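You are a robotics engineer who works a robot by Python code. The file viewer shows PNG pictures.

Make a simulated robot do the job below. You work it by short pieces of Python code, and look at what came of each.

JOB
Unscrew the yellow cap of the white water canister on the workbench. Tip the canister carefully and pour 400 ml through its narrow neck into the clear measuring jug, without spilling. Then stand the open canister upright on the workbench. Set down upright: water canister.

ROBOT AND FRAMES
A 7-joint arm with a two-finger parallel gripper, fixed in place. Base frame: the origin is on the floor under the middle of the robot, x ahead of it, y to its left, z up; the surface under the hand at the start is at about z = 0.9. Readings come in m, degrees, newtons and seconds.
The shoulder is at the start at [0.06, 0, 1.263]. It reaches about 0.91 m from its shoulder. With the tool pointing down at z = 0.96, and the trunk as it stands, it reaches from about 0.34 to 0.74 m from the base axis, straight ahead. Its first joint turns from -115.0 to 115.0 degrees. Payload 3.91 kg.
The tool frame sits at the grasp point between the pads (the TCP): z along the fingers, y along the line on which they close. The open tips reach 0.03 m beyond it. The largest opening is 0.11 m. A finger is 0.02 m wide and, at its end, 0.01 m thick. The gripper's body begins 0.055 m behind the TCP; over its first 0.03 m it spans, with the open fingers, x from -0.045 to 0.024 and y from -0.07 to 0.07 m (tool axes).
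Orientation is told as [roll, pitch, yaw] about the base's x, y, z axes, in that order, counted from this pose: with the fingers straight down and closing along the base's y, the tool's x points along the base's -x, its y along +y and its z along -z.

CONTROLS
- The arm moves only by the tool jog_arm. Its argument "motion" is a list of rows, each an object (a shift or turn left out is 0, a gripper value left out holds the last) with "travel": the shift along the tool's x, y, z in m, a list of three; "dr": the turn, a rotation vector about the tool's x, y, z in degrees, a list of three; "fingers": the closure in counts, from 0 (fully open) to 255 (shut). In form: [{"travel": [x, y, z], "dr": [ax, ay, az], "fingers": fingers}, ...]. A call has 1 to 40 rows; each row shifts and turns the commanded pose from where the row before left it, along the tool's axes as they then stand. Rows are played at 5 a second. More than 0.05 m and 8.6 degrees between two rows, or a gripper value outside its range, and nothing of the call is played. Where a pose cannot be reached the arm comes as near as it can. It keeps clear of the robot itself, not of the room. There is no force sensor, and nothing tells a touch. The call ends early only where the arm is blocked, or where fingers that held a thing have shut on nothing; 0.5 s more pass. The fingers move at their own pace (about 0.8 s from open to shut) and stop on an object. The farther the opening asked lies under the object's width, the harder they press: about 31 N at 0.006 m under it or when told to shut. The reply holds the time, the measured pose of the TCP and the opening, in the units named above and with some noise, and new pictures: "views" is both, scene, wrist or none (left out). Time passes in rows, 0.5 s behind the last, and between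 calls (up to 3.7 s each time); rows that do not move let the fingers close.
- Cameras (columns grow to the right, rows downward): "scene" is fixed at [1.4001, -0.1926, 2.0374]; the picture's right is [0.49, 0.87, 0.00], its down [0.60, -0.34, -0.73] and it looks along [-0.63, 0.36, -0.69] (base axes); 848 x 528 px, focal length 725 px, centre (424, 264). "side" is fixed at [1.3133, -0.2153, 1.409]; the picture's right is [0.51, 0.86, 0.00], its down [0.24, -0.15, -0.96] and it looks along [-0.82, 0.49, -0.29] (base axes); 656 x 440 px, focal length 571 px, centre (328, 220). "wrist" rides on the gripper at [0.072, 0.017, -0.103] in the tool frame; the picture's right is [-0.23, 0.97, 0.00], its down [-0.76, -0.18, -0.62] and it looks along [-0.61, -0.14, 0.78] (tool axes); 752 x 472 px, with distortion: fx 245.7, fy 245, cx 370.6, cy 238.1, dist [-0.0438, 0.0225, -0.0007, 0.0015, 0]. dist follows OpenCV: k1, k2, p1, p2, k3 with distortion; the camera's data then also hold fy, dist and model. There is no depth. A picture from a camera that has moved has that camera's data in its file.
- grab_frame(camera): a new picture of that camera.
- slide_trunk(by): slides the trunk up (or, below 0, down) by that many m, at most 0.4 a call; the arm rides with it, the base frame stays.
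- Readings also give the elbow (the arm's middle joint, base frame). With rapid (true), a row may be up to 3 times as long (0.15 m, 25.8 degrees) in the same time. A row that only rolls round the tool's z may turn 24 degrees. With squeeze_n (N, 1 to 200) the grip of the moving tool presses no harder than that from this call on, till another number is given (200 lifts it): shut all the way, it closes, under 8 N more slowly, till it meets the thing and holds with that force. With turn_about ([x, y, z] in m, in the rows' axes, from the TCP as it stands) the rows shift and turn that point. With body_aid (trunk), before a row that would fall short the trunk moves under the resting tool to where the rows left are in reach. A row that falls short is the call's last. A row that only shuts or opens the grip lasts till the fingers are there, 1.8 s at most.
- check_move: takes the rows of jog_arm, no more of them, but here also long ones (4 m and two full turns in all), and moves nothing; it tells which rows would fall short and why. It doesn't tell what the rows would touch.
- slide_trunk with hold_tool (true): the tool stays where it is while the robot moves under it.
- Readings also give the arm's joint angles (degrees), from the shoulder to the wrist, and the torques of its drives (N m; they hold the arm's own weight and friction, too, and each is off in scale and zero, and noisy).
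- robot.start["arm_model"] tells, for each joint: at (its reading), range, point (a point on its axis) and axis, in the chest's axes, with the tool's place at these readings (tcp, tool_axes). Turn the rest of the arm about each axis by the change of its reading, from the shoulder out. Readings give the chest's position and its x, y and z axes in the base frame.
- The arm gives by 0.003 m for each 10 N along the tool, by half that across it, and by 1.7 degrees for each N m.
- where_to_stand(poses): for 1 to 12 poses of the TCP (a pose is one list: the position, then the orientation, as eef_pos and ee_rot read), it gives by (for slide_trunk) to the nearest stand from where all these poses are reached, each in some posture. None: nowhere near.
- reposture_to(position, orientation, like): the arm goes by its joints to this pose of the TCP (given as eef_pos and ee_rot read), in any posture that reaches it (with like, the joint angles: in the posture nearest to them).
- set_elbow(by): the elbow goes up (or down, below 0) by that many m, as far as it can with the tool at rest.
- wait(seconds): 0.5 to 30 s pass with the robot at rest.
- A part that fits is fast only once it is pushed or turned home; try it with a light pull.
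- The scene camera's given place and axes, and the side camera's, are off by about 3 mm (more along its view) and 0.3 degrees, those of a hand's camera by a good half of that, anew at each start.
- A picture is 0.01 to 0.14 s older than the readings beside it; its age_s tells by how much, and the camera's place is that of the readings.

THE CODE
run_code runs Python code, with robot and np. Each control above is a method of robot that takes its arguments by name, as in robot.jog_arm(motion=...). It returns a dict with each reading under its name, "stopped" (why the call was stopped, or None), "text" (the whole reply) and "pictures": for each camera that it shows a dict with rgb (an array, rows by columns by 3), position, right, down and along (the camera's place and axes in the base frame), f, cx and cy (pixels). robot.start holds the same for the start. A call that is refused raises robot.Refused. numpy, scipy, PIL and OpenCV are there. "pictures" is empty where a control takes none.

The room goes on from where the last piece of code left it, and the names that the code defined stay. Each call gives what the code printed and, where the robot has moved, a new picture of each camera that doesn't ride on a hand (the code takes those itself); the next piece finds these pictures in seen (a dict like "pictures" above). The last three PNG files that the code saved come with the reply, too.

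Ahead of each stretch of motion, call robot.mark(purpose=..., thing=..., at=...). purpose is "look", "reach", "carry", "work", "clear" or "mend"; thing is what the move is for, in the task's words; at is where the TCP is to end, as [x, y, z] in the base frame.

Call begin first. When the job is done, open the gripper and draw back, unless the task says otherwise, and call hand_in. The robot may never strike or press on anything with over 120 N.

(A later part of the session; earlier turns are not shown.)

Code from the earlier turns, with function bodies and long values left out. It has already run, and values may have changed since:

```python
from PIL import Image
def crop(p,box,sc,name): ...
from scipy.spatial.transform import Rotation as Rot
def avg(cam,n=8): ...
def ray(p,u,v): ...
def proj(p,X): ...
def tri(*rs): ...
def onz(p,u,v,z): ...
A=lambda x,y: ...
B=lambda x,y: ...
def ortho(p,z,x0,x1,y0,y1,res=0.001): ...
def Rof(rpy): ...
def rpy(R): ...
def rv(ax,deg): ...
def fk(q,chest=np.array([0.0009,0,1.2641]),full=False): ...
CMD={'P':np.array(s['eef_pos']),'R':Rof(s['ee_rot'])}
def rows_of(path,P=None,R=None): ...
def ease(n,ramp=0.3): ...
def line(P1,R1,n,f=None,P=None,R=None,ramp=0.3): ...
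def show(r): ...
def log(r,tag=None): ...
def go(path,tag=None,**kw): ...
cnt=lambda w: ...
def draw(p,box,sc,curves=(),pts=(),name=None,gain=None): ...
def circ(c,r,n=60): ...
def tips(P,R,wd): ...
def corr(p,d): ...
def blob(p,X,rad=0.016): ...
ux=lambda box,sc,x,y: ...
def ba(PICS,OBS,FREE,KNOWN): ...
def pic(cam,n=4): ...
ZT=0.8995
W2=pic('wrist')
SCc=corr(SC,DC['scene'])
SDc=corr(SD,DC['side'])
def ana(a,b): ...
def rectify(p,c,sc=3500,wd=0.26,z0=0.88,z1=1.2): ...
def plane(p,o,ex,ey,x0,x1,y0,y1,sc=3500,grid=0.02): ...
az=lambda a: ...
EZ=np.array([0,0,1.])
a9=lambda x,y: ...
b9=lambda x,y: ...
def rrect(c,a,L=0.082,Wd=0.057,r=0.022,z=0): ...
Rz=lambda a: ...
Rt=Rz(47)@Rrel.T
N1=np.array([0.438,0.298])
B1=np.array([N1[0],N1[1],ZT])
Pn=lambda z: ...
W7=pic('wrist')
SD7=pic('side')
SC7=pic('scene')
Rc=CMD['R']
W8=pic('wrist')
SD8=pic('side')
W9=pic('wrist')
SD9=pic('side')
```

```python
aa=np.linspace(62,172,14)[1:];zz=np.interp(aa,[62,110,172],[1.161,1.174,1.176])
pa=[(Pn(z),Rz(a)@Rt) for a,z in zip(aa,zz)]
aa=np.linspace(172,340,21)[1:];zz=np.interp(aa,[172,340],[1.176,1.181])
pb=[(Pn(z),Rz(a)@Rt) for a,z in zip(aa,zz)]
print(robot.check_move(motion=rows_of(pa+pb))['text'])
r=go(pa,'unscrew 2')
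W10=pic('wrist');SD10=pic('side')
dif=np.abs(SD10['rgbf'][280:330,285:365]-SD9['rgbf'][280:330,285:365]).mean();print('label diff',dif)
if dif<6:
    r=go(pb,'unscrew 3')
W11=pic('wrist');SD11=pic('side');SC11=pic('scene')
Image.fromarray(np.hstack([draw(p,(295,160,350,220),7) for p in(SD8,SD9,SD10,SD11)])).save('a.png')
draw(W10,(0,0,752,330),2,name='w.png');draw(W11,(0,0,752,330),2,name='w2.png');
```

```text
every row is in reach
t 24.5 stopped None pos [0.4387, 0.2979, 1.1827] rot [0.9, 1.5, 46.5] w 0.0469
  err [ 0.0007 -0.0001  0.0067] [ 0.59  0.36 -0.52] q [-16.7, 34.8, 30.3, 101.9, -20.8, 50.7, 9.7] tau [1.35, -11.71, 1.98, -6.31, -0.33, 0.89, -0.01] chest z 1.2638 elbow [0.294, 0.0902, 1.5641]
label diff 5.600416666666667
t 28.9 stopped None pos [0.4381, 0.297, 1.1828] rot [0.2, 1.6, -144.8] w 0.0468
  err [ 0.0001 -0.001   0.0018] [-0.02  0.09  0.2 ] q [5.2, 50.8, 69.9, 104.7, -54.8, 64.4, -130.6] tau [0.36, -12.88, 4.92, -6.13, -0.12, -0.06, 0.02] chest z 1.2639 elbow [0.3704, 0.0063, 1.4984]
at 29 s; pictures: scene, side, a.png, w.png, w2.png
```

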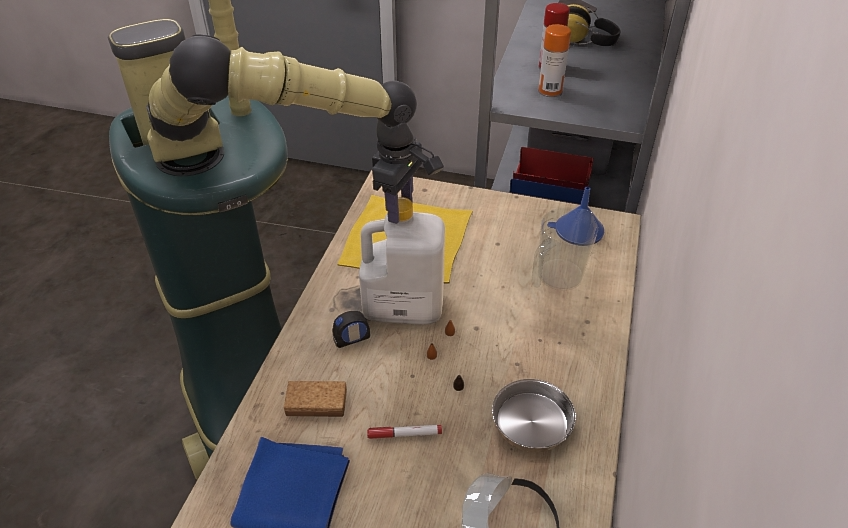

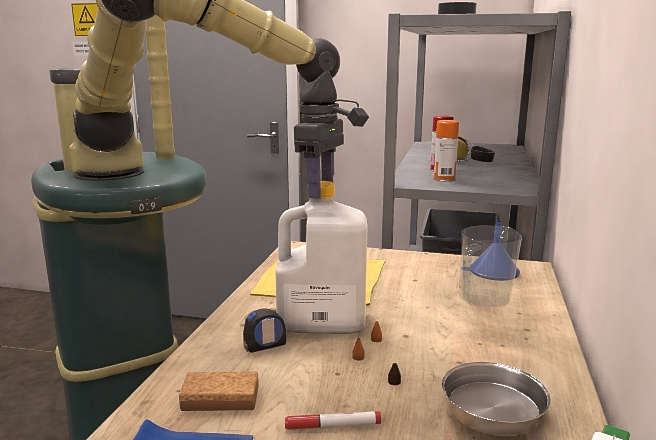

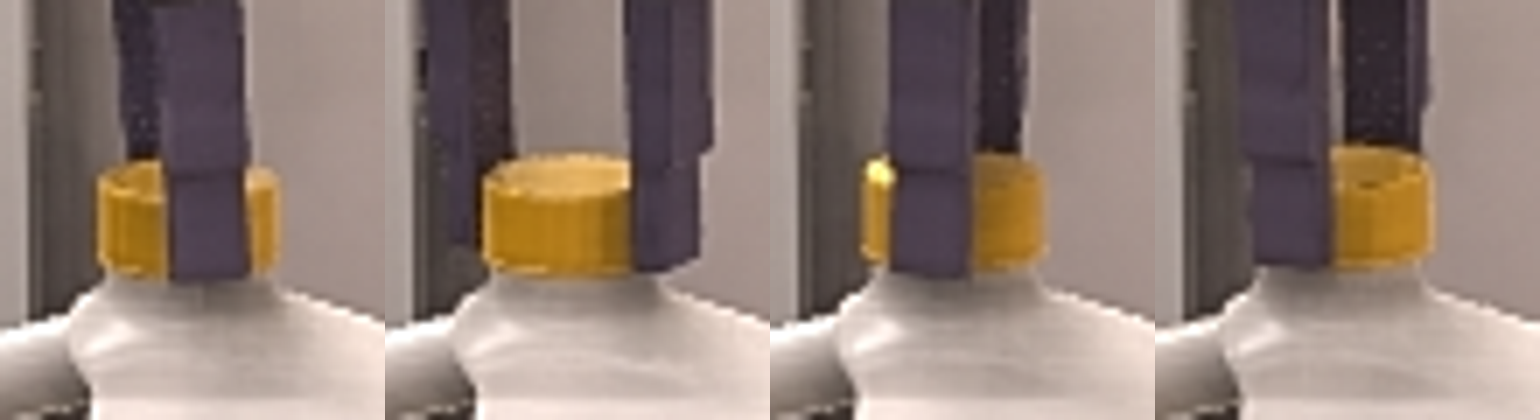

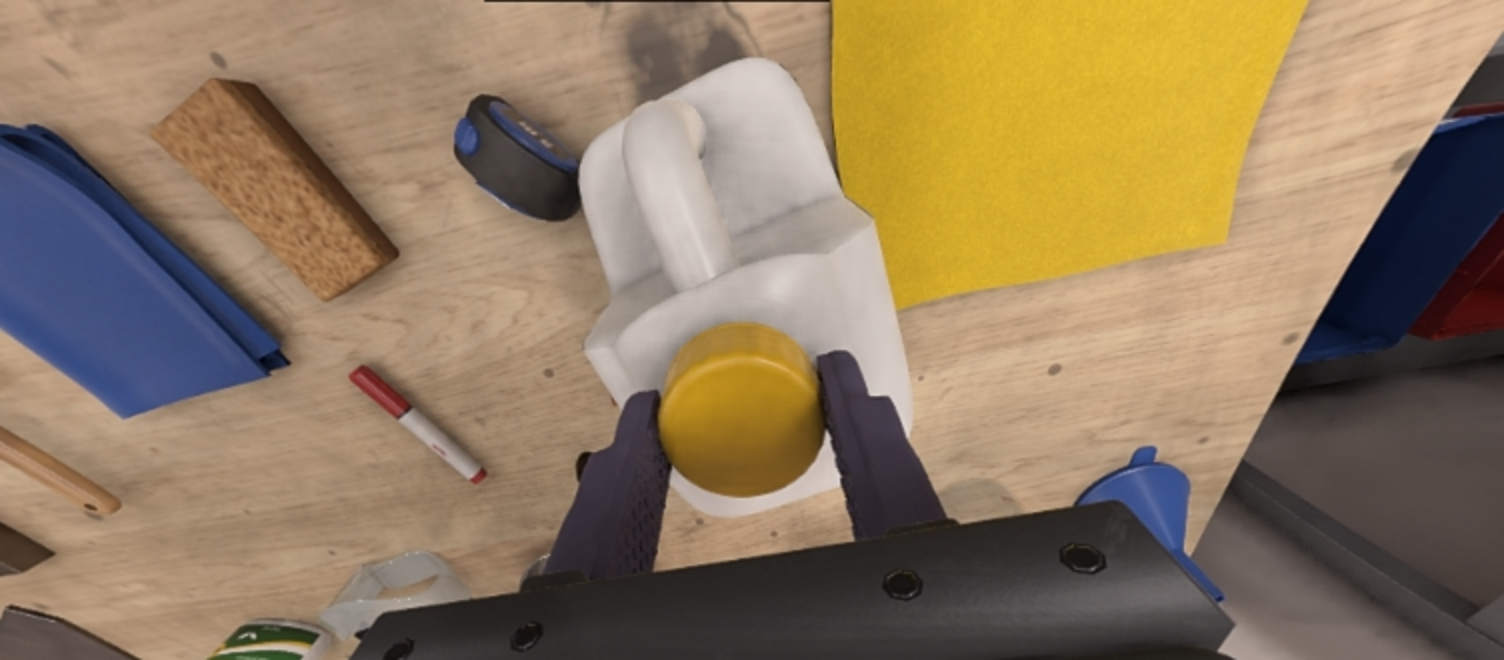

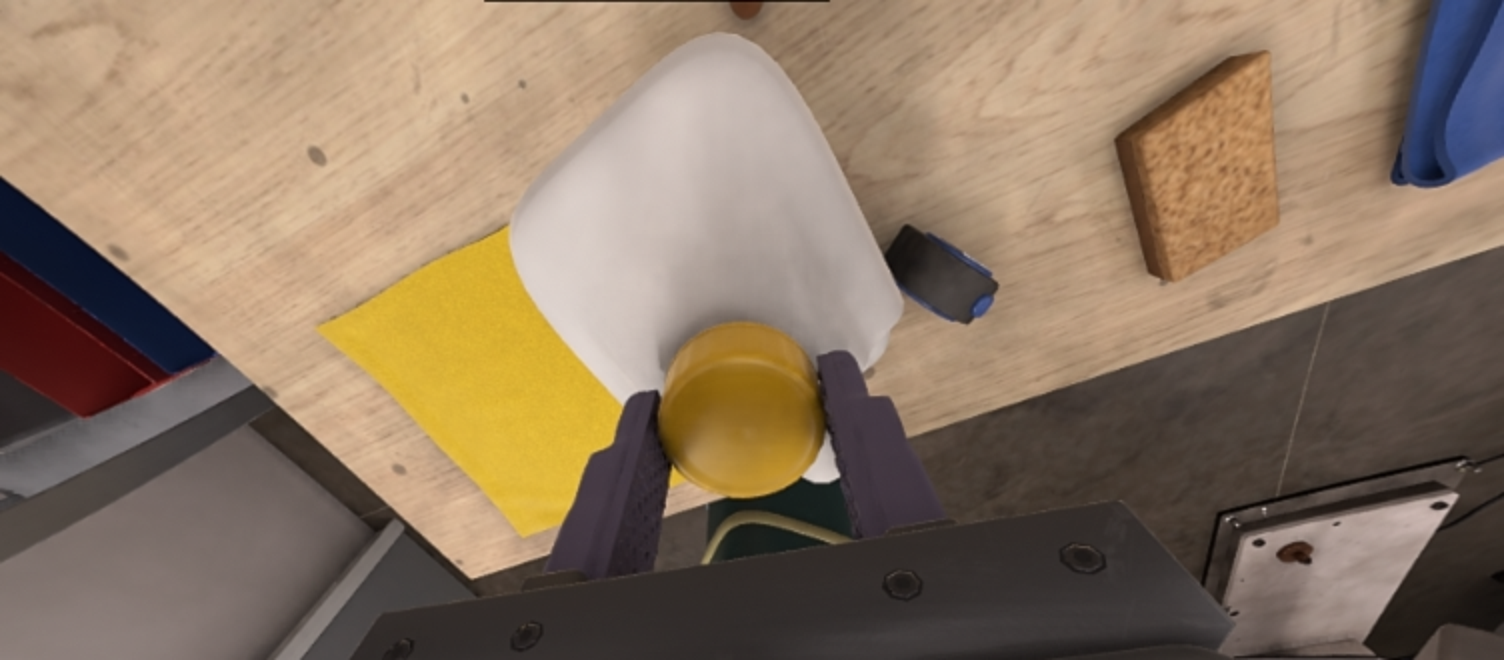

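```python
aa=np.linspace(340,380,6)[1:];zz=np.interp(aa,[340,380],[1.181,1.1825])
pc=[(Pn(z),Rz(a)@Rt) for a,z in zip(aa,zz)]+[(Pn(z),Rz(380)@Rt) for z in(1.1845,1.1865)]
print(robot.check_move(motion=rows_of(pc))['text'])
r=go(pc,'unscrew 4 + pull')
W12=pic('wrist');SD12=pic('side');SC12=pic('scene')
Image.fromarray(np.hstack([draw(p,(295,160,350,220),9) for p in(SD11,SD12)])).save('a.png')
Image.fromarray(ana(draw(SD11,(240,150,400,360),4),draw(SD12,(240,150,400,360),4))).save('b.png')
```

```text
every row is in reach
t 30.6 stopped None pos [0.4375, 0.2977, 1.1899] rot [0.2, 1.9, -105.0] w 0.0468
  err [-0.0005 -0.0003  0.0034] [ 0.22 -0.02 -0.  ] q [7.9, 55.6, 77.0, 104.4, -58.7, 69.5, -167.7] tau [0.72, -13.18, 5.87, -6.48, 0.03, -0.17, 0.07] chest z 1.2639 elbow [0.3885, -0.0087, 1.4784]
at 31 s; pictures: scene, side, a.png, b.png
```

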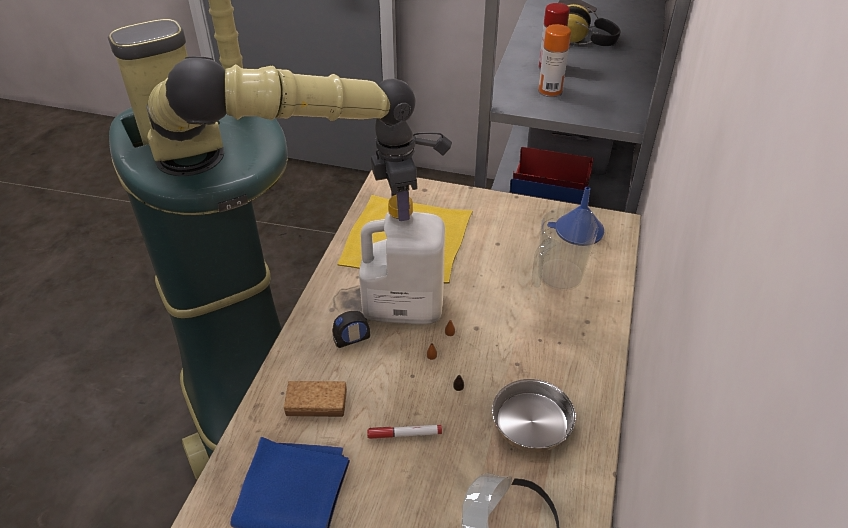

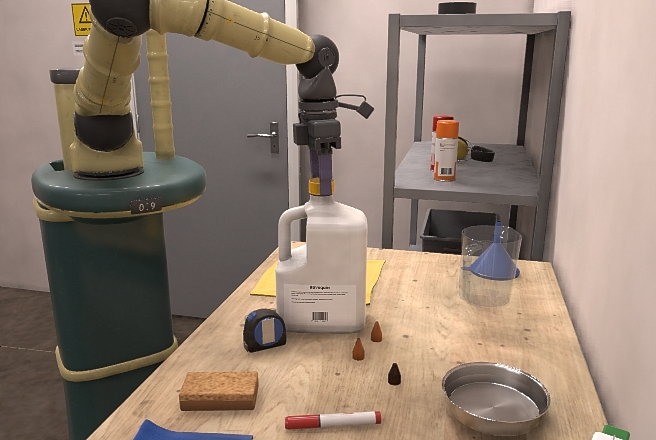

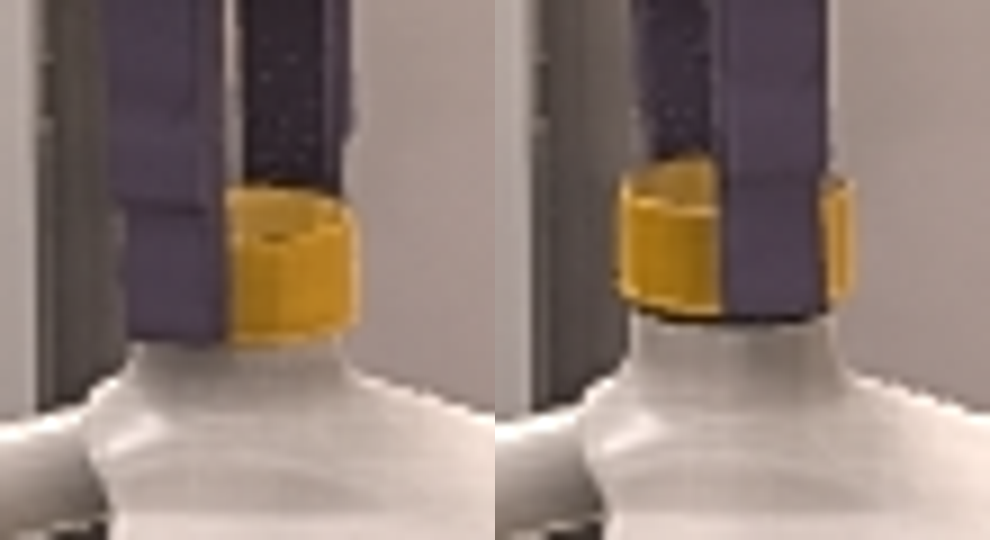

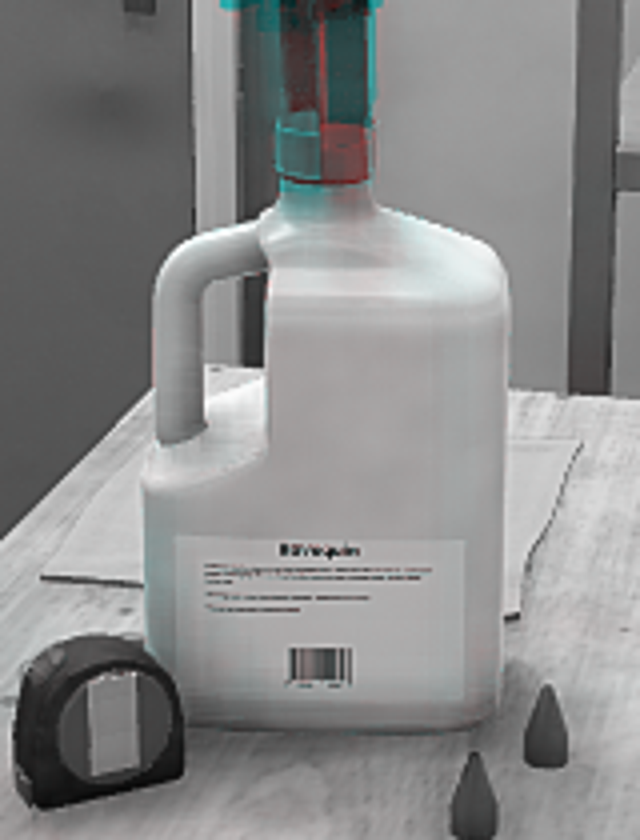

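```python
CMD['P']=CMD['P']+[0,0,0.003]
def jac(q,chest):
    P,R,pts,axs,_=fk(q,chest,True)
    return P,R,np.vstack([np.cross(axs,P-pts).T,axs.T]),pts
def track(q,path,chest=np.array([0.0009,0,1.2641]),sub=4):
    q=np.array(q,float);out=[]
    for it in path:
        for k in range(sub+2):
            P,R,J,pts=jac(q,chest)
            e=np.r_[it[0]-P,Rot.from_matrix(it[1]@R.T).as_rotvec()]/max(1,sub-k)
            q=q+np.degrees(J.T@np.linalg.solve(J@J.T+1e-6*np.eye(6),e))
        out.append((q.copy(),pts[3].copy(),pts[5].copy()))
    return out
o=track([-36.2,31.0,1.6,103.8,1.6,44.2,99.6],pa+pb+pc)
print(o[len(pa)-1][0].round(1),o[len(pa+pb)-1][0].round(1),o[-1][0].round(1))
B2=np.array([0.4375,0.2970,ZT]);AZ=56.5
Image.fromarray(np.hstack([plane(p,B2+EZ*.213,az(AZ),az(AZ+90),-.11,.11,-.08,.08,2300,.01) for p in(W10,W11,W12)])).save('w.png')
Image.fromarray(np.hstack([plane(p,B2,az(AZ),EZ,-.10,.09,.11,.30,4000,.01) for p in (SD12,SC12)])).save('a.png')
Image.fromarray(np.hstack([plane(p,B2+az(AZ-90)*.0565,az(AZ),EZ,-.10,.10,-.01,.26,3000,.01) for p in (SD12,SC12)])).save('b.png')
print('shelf post',tri(ray(SCc,484,121),ray(SDc,391,196)),tri(ray(SCc,650,142),ray(SDc,545,207)))
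```

```text
[-17.7  35.3  29.4 102.4 -21.7  49.8  10.2] [   4.5   50.3   68.3  104.8  -54.3   63.1 -130.8] [   7.4   55.7   76.2  104.4  -58.9   69.1 -167.6]
shelf post (array([0.0583, 0.7482, 1.0078]), [0.0033, 0.0033]) (array([0.3272, 1.0747, 0.9923]), [0.0012, 0.0012])
at 31 s; pictures: w.png, a.png, b.png
```

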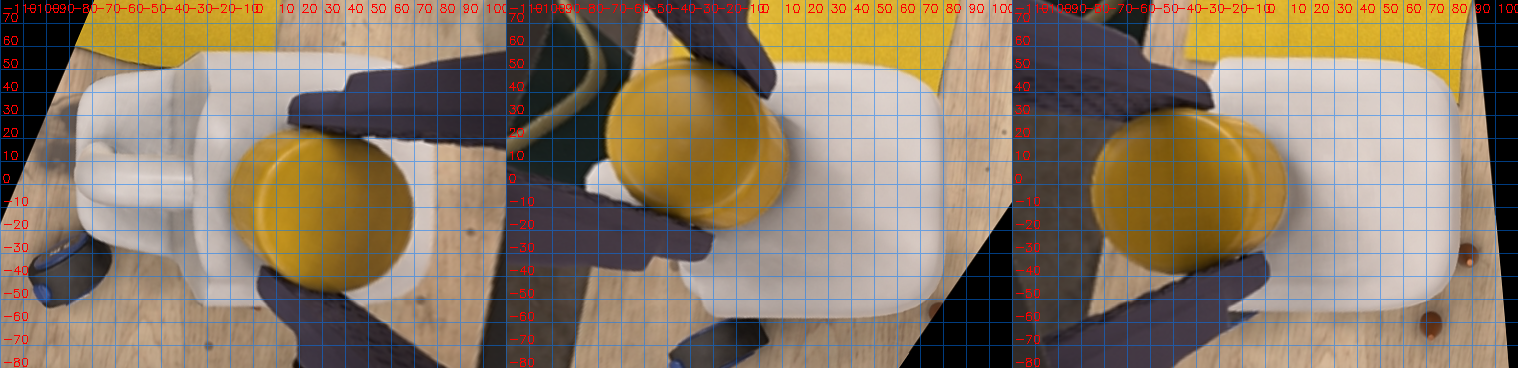

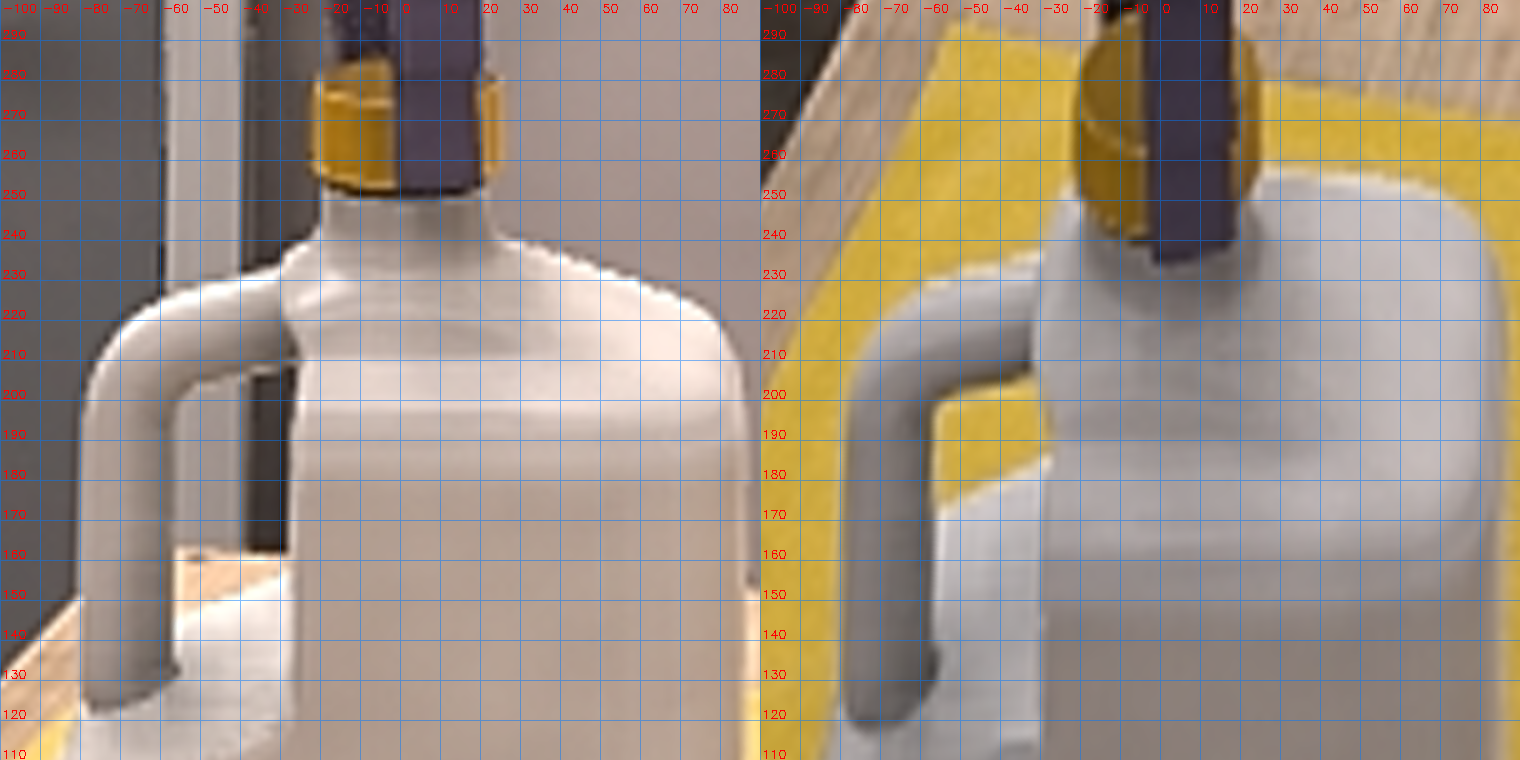

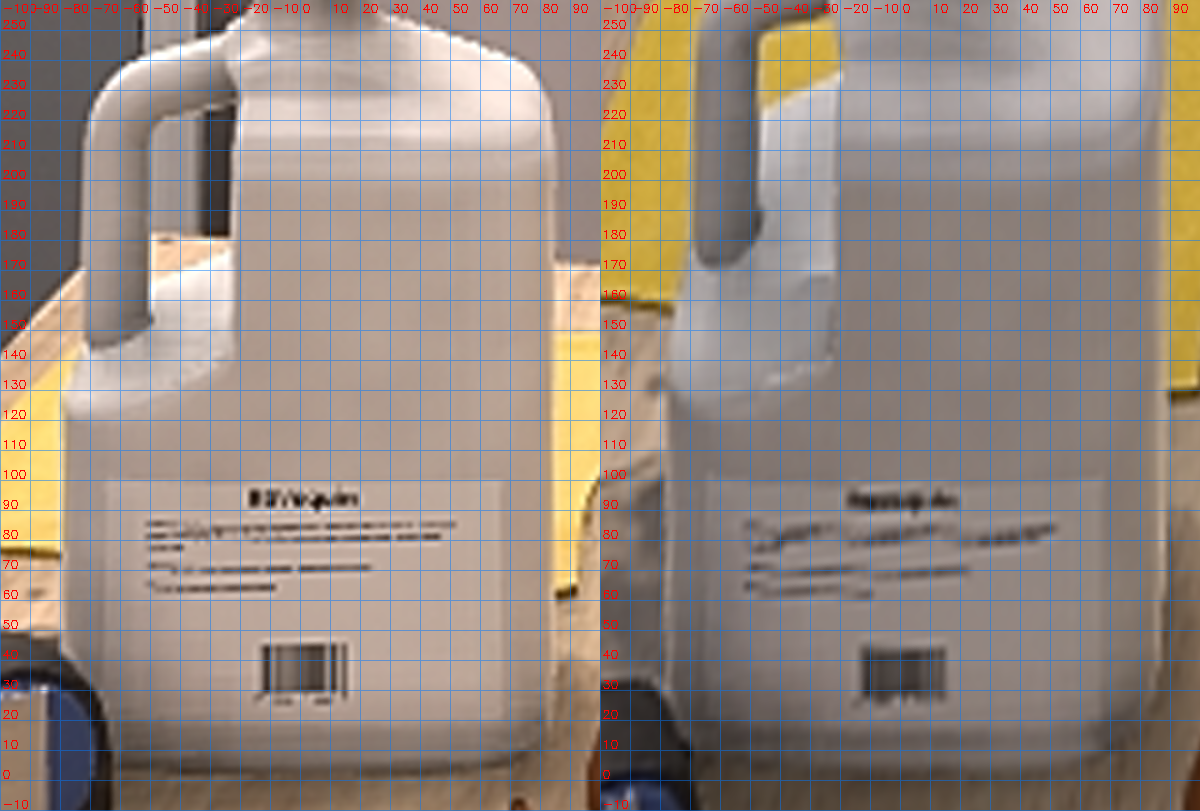

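```python
from scipy.interpolate import CubicSpline
def bez(ps,t):
    ps=[np.array(p,float) for p in ps]
    while len(ps)>1: ps=[a+(b-a)*t for a,b in zip(ps,ps[1:])]
    return ps[0]
def bezu(ps,es):
    ts=np.linspace(0,1,200);X=np.array([bez(ps,t) for t in ts]);L=np.r_[0,np.cumsum(np.linalg.norm(np.diff(X,axis=0),axis=1))]
    return [bez(ps,np.interp(e*L[-1],L,ts)) for e in es]
AZ=57.3
CP=np.array([0.355,0.565])
Pc=CMD['P']
lift=[(Pc+[0,0,d],Rz(380)@Rt) for d in(.005,.013,.024)]
n=22;es=ease(n,.2)
ps=bezu([lift[-1][0],lift[-1][0]+[0,0,.05],[CP[0],CP[1]-.03,1.30],[CP[0],CP[1],1.20],[CP[0],CP[1],1.03]],es)
carry=lift+[(p,Rz(380-147*e)@Rt) for p,e in zip(ps,es)]
Rcap=carry[-1][1]
down=line([CP[0],CP[1],0.932],Rcap,8,P=carry[-1][0],R=Rcap,ramp=.45)
RCT=np.array([[0,1,0],[0,0,-1],[-1,0,0.]])  # columns: tool x,y,z in canister axes (fwd,left,up)
PCT=np.array([-0.069,0.011,0.170])
def tool_of(B,Rc_): return B+Rc_@PCT,Rc_@RCT
Pgr,Rgr=tool_of(B2,Rz(AZ));Ppre=Pgr-Rgr[:,2]*0.095
def topre(P,R,n=24):
    es=ease(n,.2);ps=bezu([P,P+[0,0,.12],Ppre-Rgr[:,2]*.03+[0,.05,.02],Ppre],es)
    w_=Rot.from_matrix(Rgr@R.T).as_rotvec();print('turn',np.degrees(w_))
    return [(p,Rot.from_rotvec(w_*e).as_matrix()@R) for p,e in zip(ps,es)]
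pre=topre(down[-1][0]+[0,0,.025],Rcap)
ins=line(Pgr,Rgr,8,P=Ppre,R=Rgr)
JC=np.array([0.531,0.650]);LIP=np.array([0.019,0,0.266])
def pour_pose(th,a=88,back=0.02,z=1.095):
    Rc_=Rz(a)@rv([0,1,0],th);L=np.array([JC[0],JC[1],z])-az(a)*back
    return tool_of(L-Rc_@LIP,Rc_)
P90,R90=pour_pose(85,z=1.13)
tr=line(P90,R90,20,P=Pgr,R=Rgr)
po=[pour_pose(t) for t in range(90,141,10)]
allp=carry+down+pre+ins+tr+po
o=track(r['joint angles'],allp)
for i,(q,e,w_) in enumerate(o):
    if i%3==0 or i>len(o)-7: print(i,allp[i][0].round(3),q.round(0),'elb',e.round(2),'wr',w_.round(2))
print(max(np.linalg.norm(x['dr']) for x in rows_of(carry)),max(np.linalg.norm(x['travel']) for x in rows_of(carry)))
```

```text
turn [  68.7917  -89.5429 -103.3387]
0 [0.438 0.298 1.194] [   8.   55.   77.  104.  -58.   70. -168.] elb [ 0.39 -0.01  1.48] wr [0.44 0.29 1.4 ]
3 [0.438 0.298 1.216] [   8.   54.   79.  102.  -56.   72. -168.] elb [ 0.38 -0.01  1.49] wr [0.44 0.29 1.42]
6 [0.427 0.33  1.242] [   3.   50.   77.   98.  -52.   73. -155.] elb [0.37 0.02 1.51] wr [0.42 0.32 1.45]
9 [0.403 0.401 1.255] [ -11.   48.   69.   88.  -48.   75. -129.] elb [0.35 0.09 1.51] wr [0.4  0.4  1.46]
12 [0.38  0.472 1.243] [ -26.   51.   60.   77.  -46.   76. -103.] elb [0.33 0.17 1.49] wr [0.37 0.47 1.45]
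15 [0.363 0.53  1.197] [-37.  57.  52.  67. -45.  75. -78.] elb [0.31 0.23 1.46] wr [0.36 0.53 1.4 ]
18 [0.356 0.558 1.127] [-43.  63.  45.  63. -44.  70. -54.] elb [0.3  0.26 1.42] wr [0.35 0.56 1.33]
21 [0.355 0.565 1.056] [-46.  68.  39.  62. -42.  64. -32.] elb [0.3  0.28 1.38] wr [0.35 0.57 1.26]
24 [0.355 0.565 1.03 ] [-47.  70.  37.  61. -41.  62. -24.] elb [0.3  0.29 1.37] wr [0.35 0.57 1.23]
27 [0.355 0.565 1.002] [-48.  73.  36.  60. -42.  60. -23.] elb [0.3  0.3  1.35] wr [0.35 0.57 1.21]
30 [0.355 0.565 0.944] [-49.  79.  34.  57. -43.  56. -24.] elb [0.3  0.3  1.31] wr [0.35 0.57 1.15]
33 [0.355 0.565 0.959] [-48.  77.  34.  59. -43.  56. -22.] elb [0.3  0.3  1.32] wr [0.35 0.57 1.16]
36 [0.354 0.561 0.985] [-50.  69.  28.  72. -47.  44.  -4.] elb [0.29 0.3  1.37] wr [0.32 0.55 1.19]
39 [0.345 0.534 1.027] [-65.  55.   4.  92. -59.  25.  38.] elb [0.2  0.31 1.45] wr [0.26 0.5  1.21]
42 [0.333 0.491 1.054] [-97.  57. -33. 107. -77.  12.  92.] elb [0.04 0.34 1.45] wr [0.2  0.46 1.2 ]
45 [0.321 0.443 1.069] [-113.   66.  -48.  115.  -77.   16.  122.] elb [-0.06  0.35  1.4 ] wr [0.15 0.43 1.18]
48 [0.311 0.392 1.076] [-118.   71.  -47.  117.  -62.   31.  133.] elb [-0.09  0.35  1.37] wr [0.12 0.41 1.14]
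51 [0.306 0.34  1.077] [-118.   77.  -45.  115.  -47.   44.  142.] elb [-0.1   0.35  1.33] wr [0.11 0.41 1.1 ]
54 [0.309 0.303 1.071] [-116.   81.  -45.  113.  -37.   53.  149.] elb [-0.08  0.36  1.3 ] wr [0.13 0.41 1.07]
57 [0.314 0.294 1.07 ] [-115.   82.  -45.  112.  -35.   53.  150.] elb [-0.08  0.36  1.29] wr [0.14 0.41 1.07]
60 [0.351 0.271 1.07 ] [-112.   84.  -48.  115.  -38.   47.  153.] elb [-0.06  0.37  1.28] wr [0.18 0.38 1.07]
63 [0.388 0.247 1.07 ] [-108.   87.  -51.  117.  -42.   40.  155.] elb [-0.03  0.38  1.26] wr [0.22 0.36 1.07]
66 [0.394 0.252 1.073] [-108.   87.  -52.  116.  -43.   40.  153.] elb [-0.03  0.38  1.26] wr [0.22 0.36 1.07]
69 [0.41  0.287 1.09 ] [-106.   86.  -52.  112.  -48.   44.  143.] elb [-0.02  0.38  1.27] wr [0.23 0.39 1.08]
72 [0.436 0.346 1.119] [-103.   83.  -53.  105.  -57.   48.  126.] elb [-0.    0.38  1.29] wr [0.25 0.42 1.1 ]
75 [0.462 0.406 1.149] [-100.   80.  -54.   98.  -65.   48.  106.] elb [0.02 0.39 1.31] wr [0.27 0.46 1.13]
78 [0.489 0.467 1.179] [-96.  76. -53.  89. -72.  46.  84.] elb [0.05 0.38 1.34] wr [0.29 0.5  1.17]
81 [0.509 0.512 1.202] [-92.  73. -50.  81. -74.  44.  64.] elb [0.08 0.38 1.36] wr [0.3  0.52 1.2 ]
84 [0.516 0.527 1.209] [-90.  72. -49.  78. -74.  44.  57.] elb [0.09 0.38 1.36] wr [0.31 0.53 1.21]
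85 [0.516 0.534 1.183] [-89.  75. -47.  75. -73.  45.  52.] elb [0.09 0.38 1.34] wr [0.31 0.54 1.18]
86 [0.517 0.551 1.198] [-87.  73. -45.  71. -72.  48.  38.] elb [0.1  0.38 1.35] wr [0.31 0.56 1.2 ]
87 [0.517 0.57  1.211] [-85.  73. -42.  65. -71.  51.  22.] elb [0.12 0.38 1.35] wr [0.31 0.58 1.21]
88 [0.518 0.591 1.219] [-83.  74. -39.  57. -70.  54.   6.] elb [0.13 0.38 1.34] wr [0.31 0.6  1.22]
89 [0.519 0.613 1.224] [-80.  76. -36.  48. -68.  57. -10.] elb [0.15 0.37 1.33] wr [0.31 0.62 1.22]
90 [0.52  0.636 1.225] [-76.  81. -33.  33. -66.  62. -29.] elb [0.17 0.37 1.3 ] wr [0.31 0.64 1.23]
8.335051546391805 0.02552679602662644
at 31 s; pictures: none, as the robot has not moved
```

```python
print(robot.check_move(motion=rows_of(carry+down))['text'])
robot.mark(purpose='carry',thing='yellow cap',at=[0.355,0.565,0.932])
r=go(carry,'cap above')
W13=pic('wrist',6);SD13=pic('side',8);SC13=pic('scene',8)
draw(W13,(0,0,752,472),2,[circ([CP[0],CP[1],ZT],.024)],name='w.png')
Image.fromarray(np.hstack([plane(p,B2,az(AZ),EZ,-.10,.09,.11,.30,4000,.01) for p in (SD13,SC13)])).save('a.png')
```

```text
every row is in reach
t 36.0 stopped None pos [0.3532, 0.5655, 1.0261] rot [0.1, 1.7, 108.2] w 0.0468
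  err [-0.0018  0.0005 -0.0039] [ 0.03 -0.13  0.2 ] q [-47.3, 70.4, 36.2, 61.3, -40.9, 61.1, -23.5] tau [0.69, -18.56, 3.57, -7.6, 0.01, 0.07, 0.02] chest z 1.2646 elbow [0.2984, 0.2905, 1.3653]
at 36 s; pictures: scene, side, w.png, a.png
```

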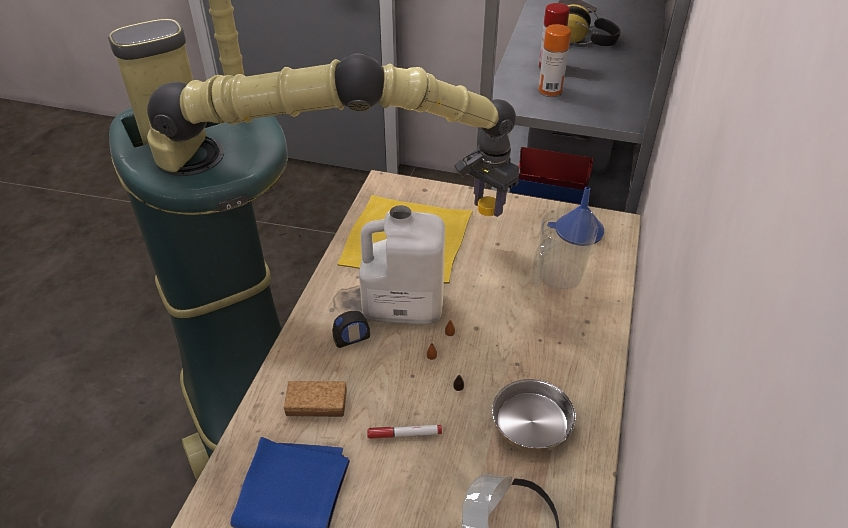

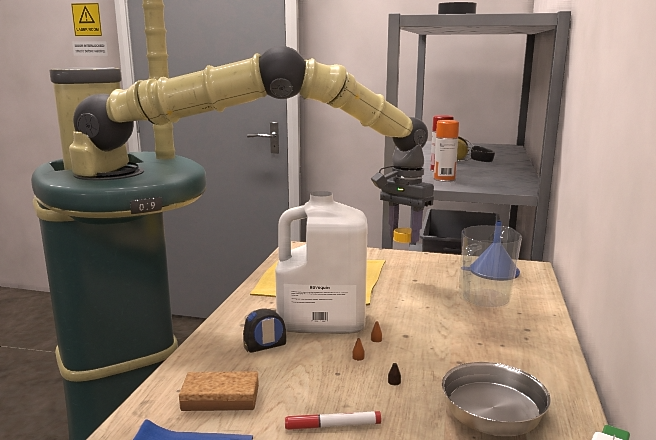

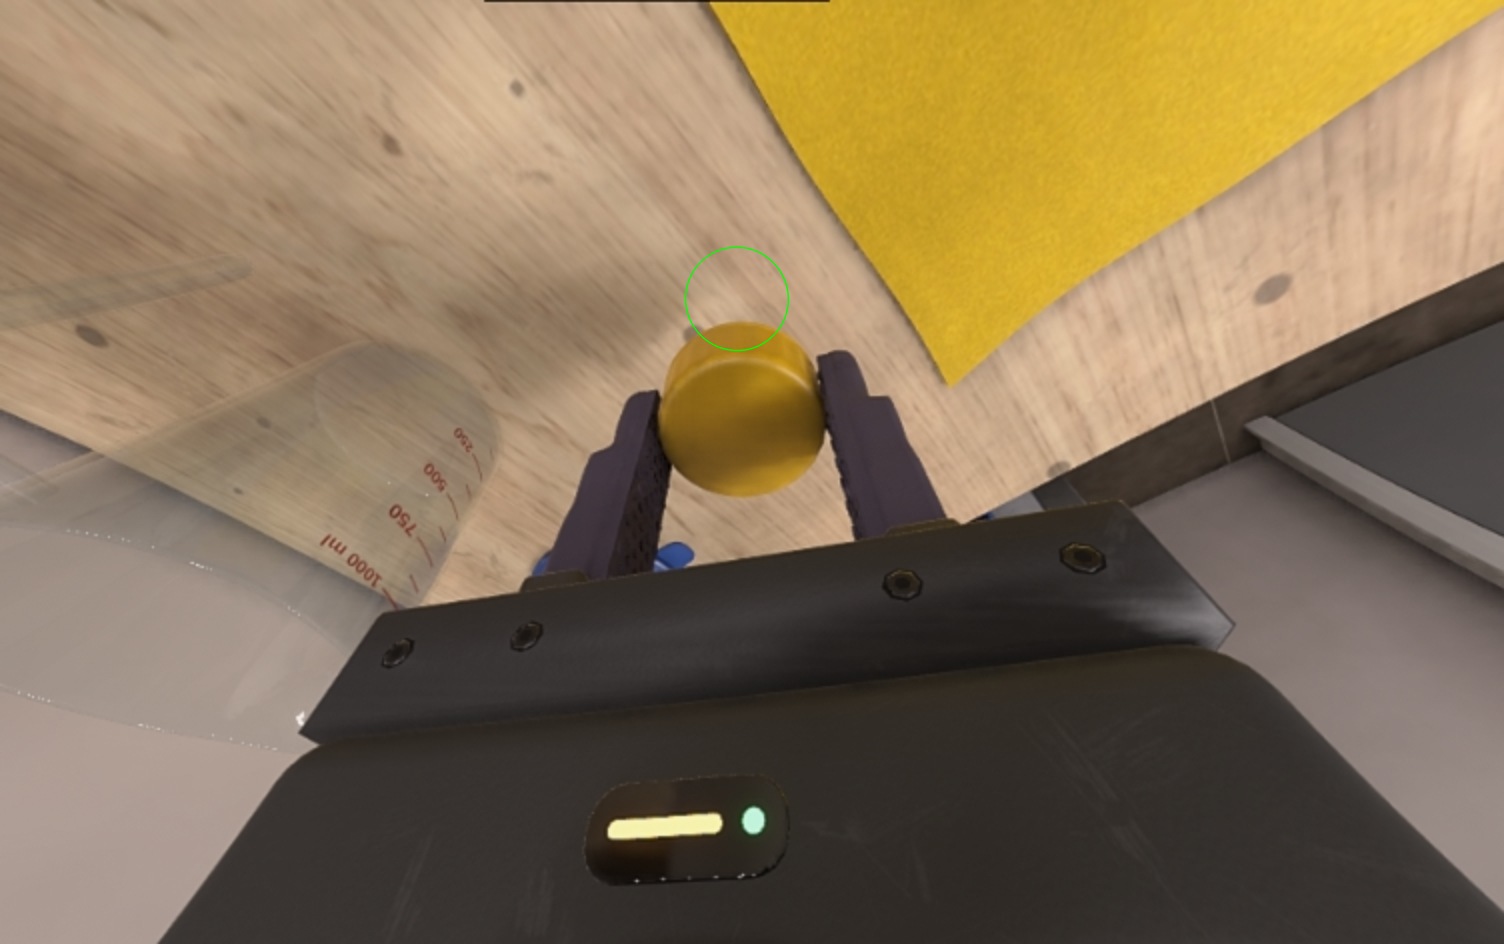

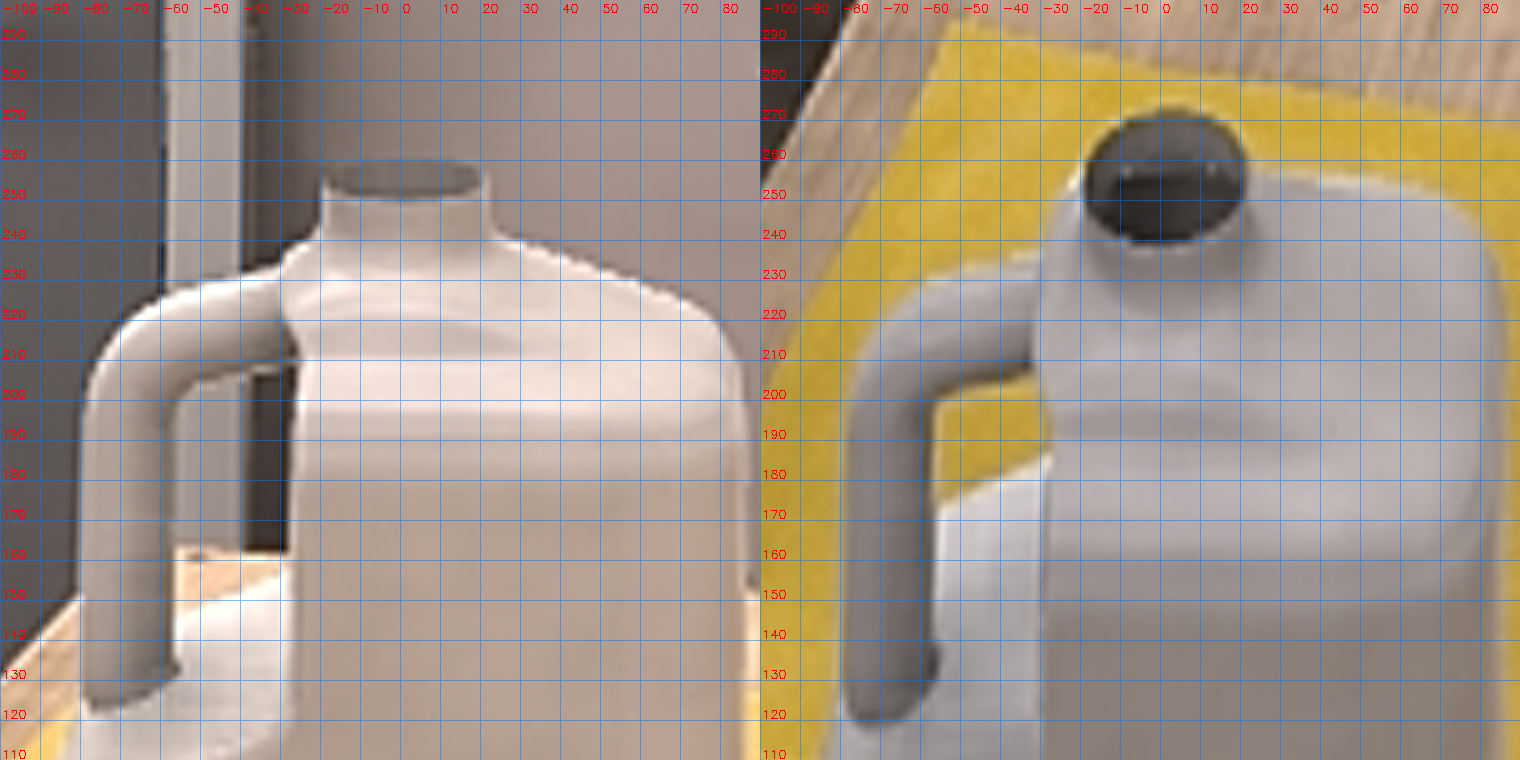

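```python
CMD['P']=CMD['P']-[0.0007,0,0.0035]
down=line([CP[0],CP[1],0.9318],Rcap,8,ramp=.45)
r=go(down+[(down[-1][0],Rcap,cnt(0.066))],'cap down')
W14=pic('wrist',8);SD14=pic('side',8);SC14=pic('scene',8)
draw(W14,(0,0,752,472),2,name='w.png')
draw(SD14,(370,215,450,300),8,name='a.png');
```

```text
t 38.1 stopped None pos [0.3542, 0.5664, 0.933] rot [0.1, 1.8, 108.3] w 0.0658
  err [-0.0008  0.0014  0.0012] [-0.07 -0.17  0.3 ] q [-49.3, 80.1, 33.1, 56.3, -42.5, 55.4, -24.3] tau [0.88, -19.12, 3.33, -6.85, -0.07, -0.1, 0.07] chest z 1.2646 elbow [0.2983, 0.3082, 1.2989]
at 38 s; pictures: scene, side, w.png, a.png
```

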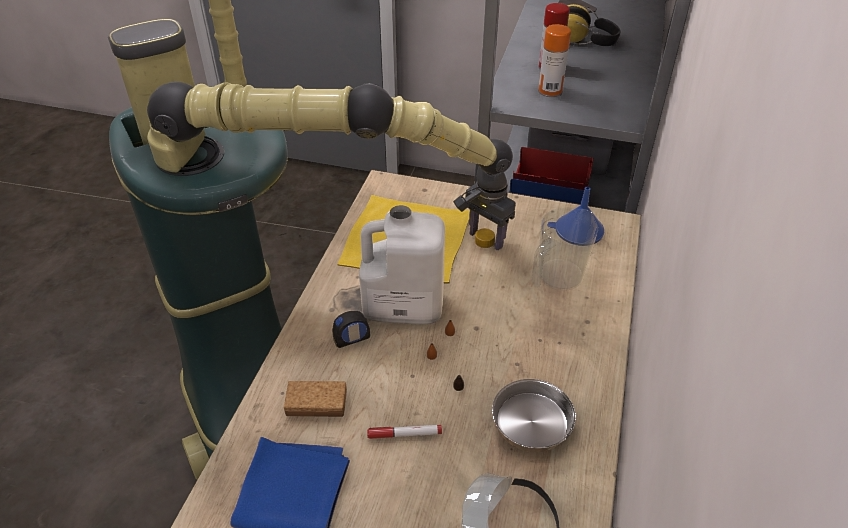

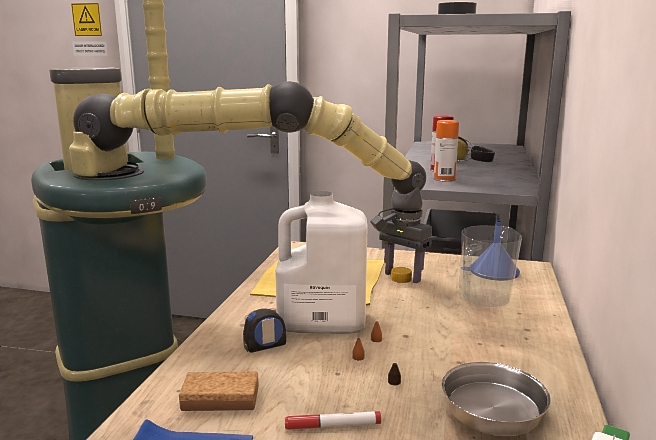

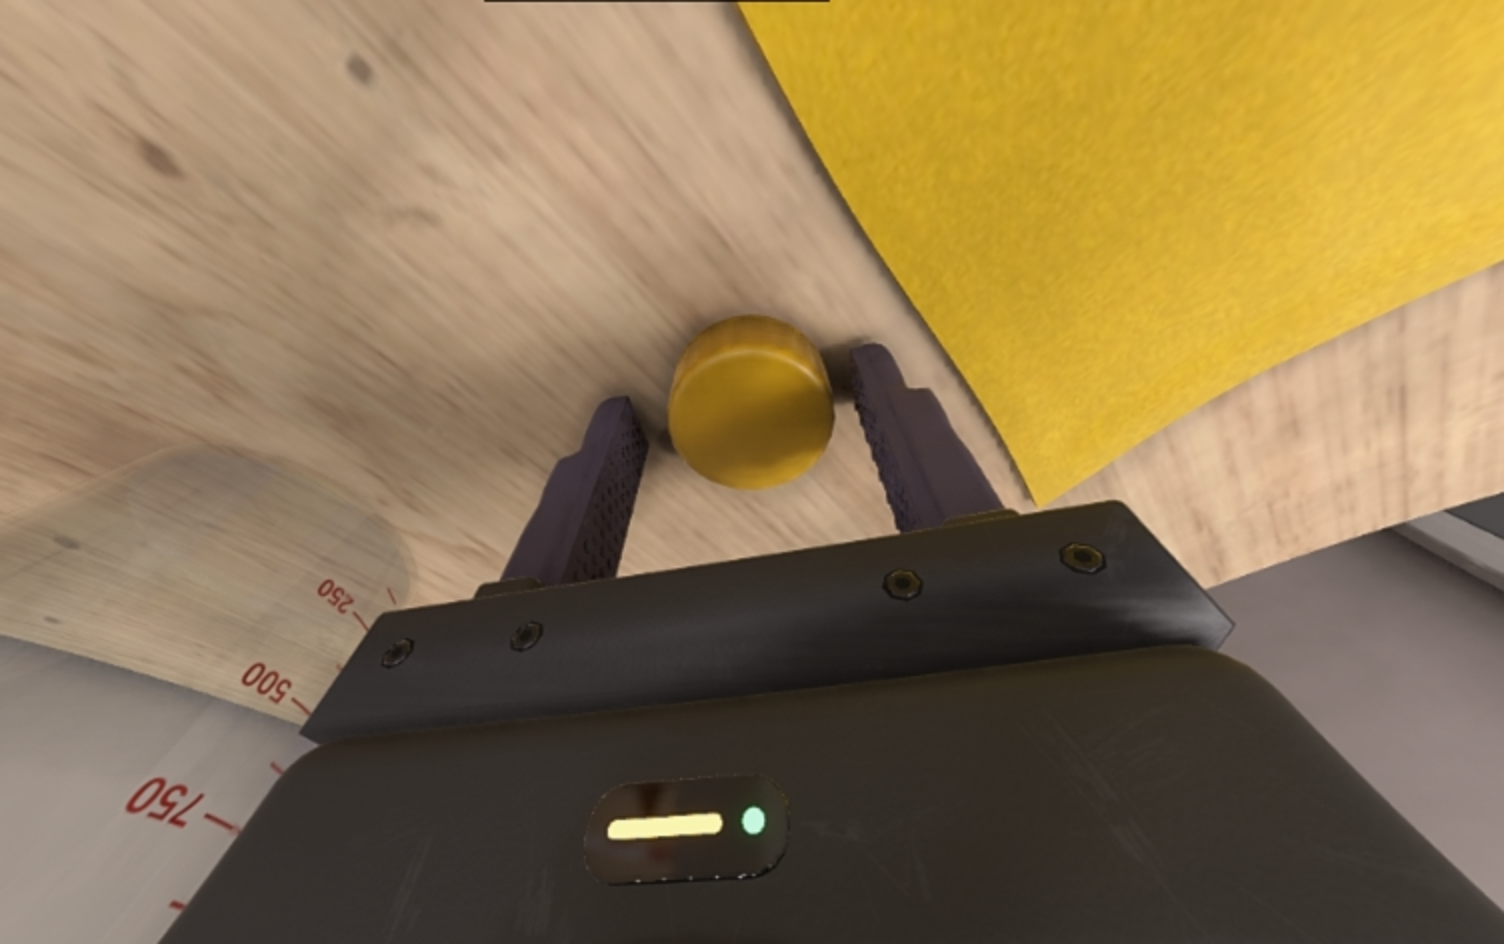

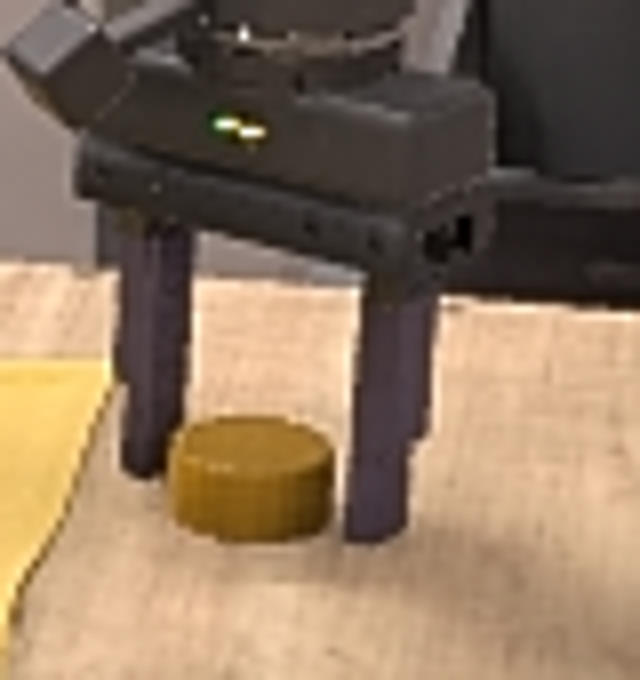

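```python
h2=lambda x,y:ux((0,0),2,x,y)
for n,a,b in[('250',(471,453),(355,613)),('500',(448,495),(292,699)),('625',(440,527),(272,764)),('750',(418,537),(206,816)),('875',(409,575),(171,905)),('txt250',(463,440),(335,595)),('txt500',(435,477),(266,682)),('txt750',(402,519),(163,802))]:
    print(n,tri(ray(W13,*h2(*a)),ray(W14,*h2(*b))))
def jugc(c,r0,r1,H):
    cs=[circ([c[0],c[1],ZT+.002],r0),circ([c[0],c[1],ZT+H],r1)]
    return cs
cs=jugc((.5305,.651),.0475,.0585,.147)
draw(W13,(0,110,270,400),4,cs,name='w.png',gain=(90,2.2))
Image.fromarray(np.hstack([draw(SD13,(450,210,530,315),8,cs),draw(SC13,(525,195,610,300),8,cs)])).save('a.png')
```

```text
250 (array([0.4788, 0.6388, 0.935 ]), [0.0005, 0.0005])
500 (array([0.4775, 0.6405, 0.9646]), [0.0007, 0.0007])
625 (array([0.4751, 0.6465, 0.9793]), [0.0002, 0.0002])
750 (array([0.4749, 0.6388, 0.9933]), [0.0003, 0.0003])
875 (array([0.4733, 0.6461, 1.0068]), [0.0, 0.0])
txt250 (array([0.4821, 0.6315, 0.9341]), [0.0003, 0.0003])
txt500 (array([0.4799, 0.6305, 0.965 ]), [0.0003, 0.0003])
txt750 (array([0.4781, 0.6293, 0.9935]), [0.0003, 0.0003])
at 38 s; pictures: w.png, a.png
```

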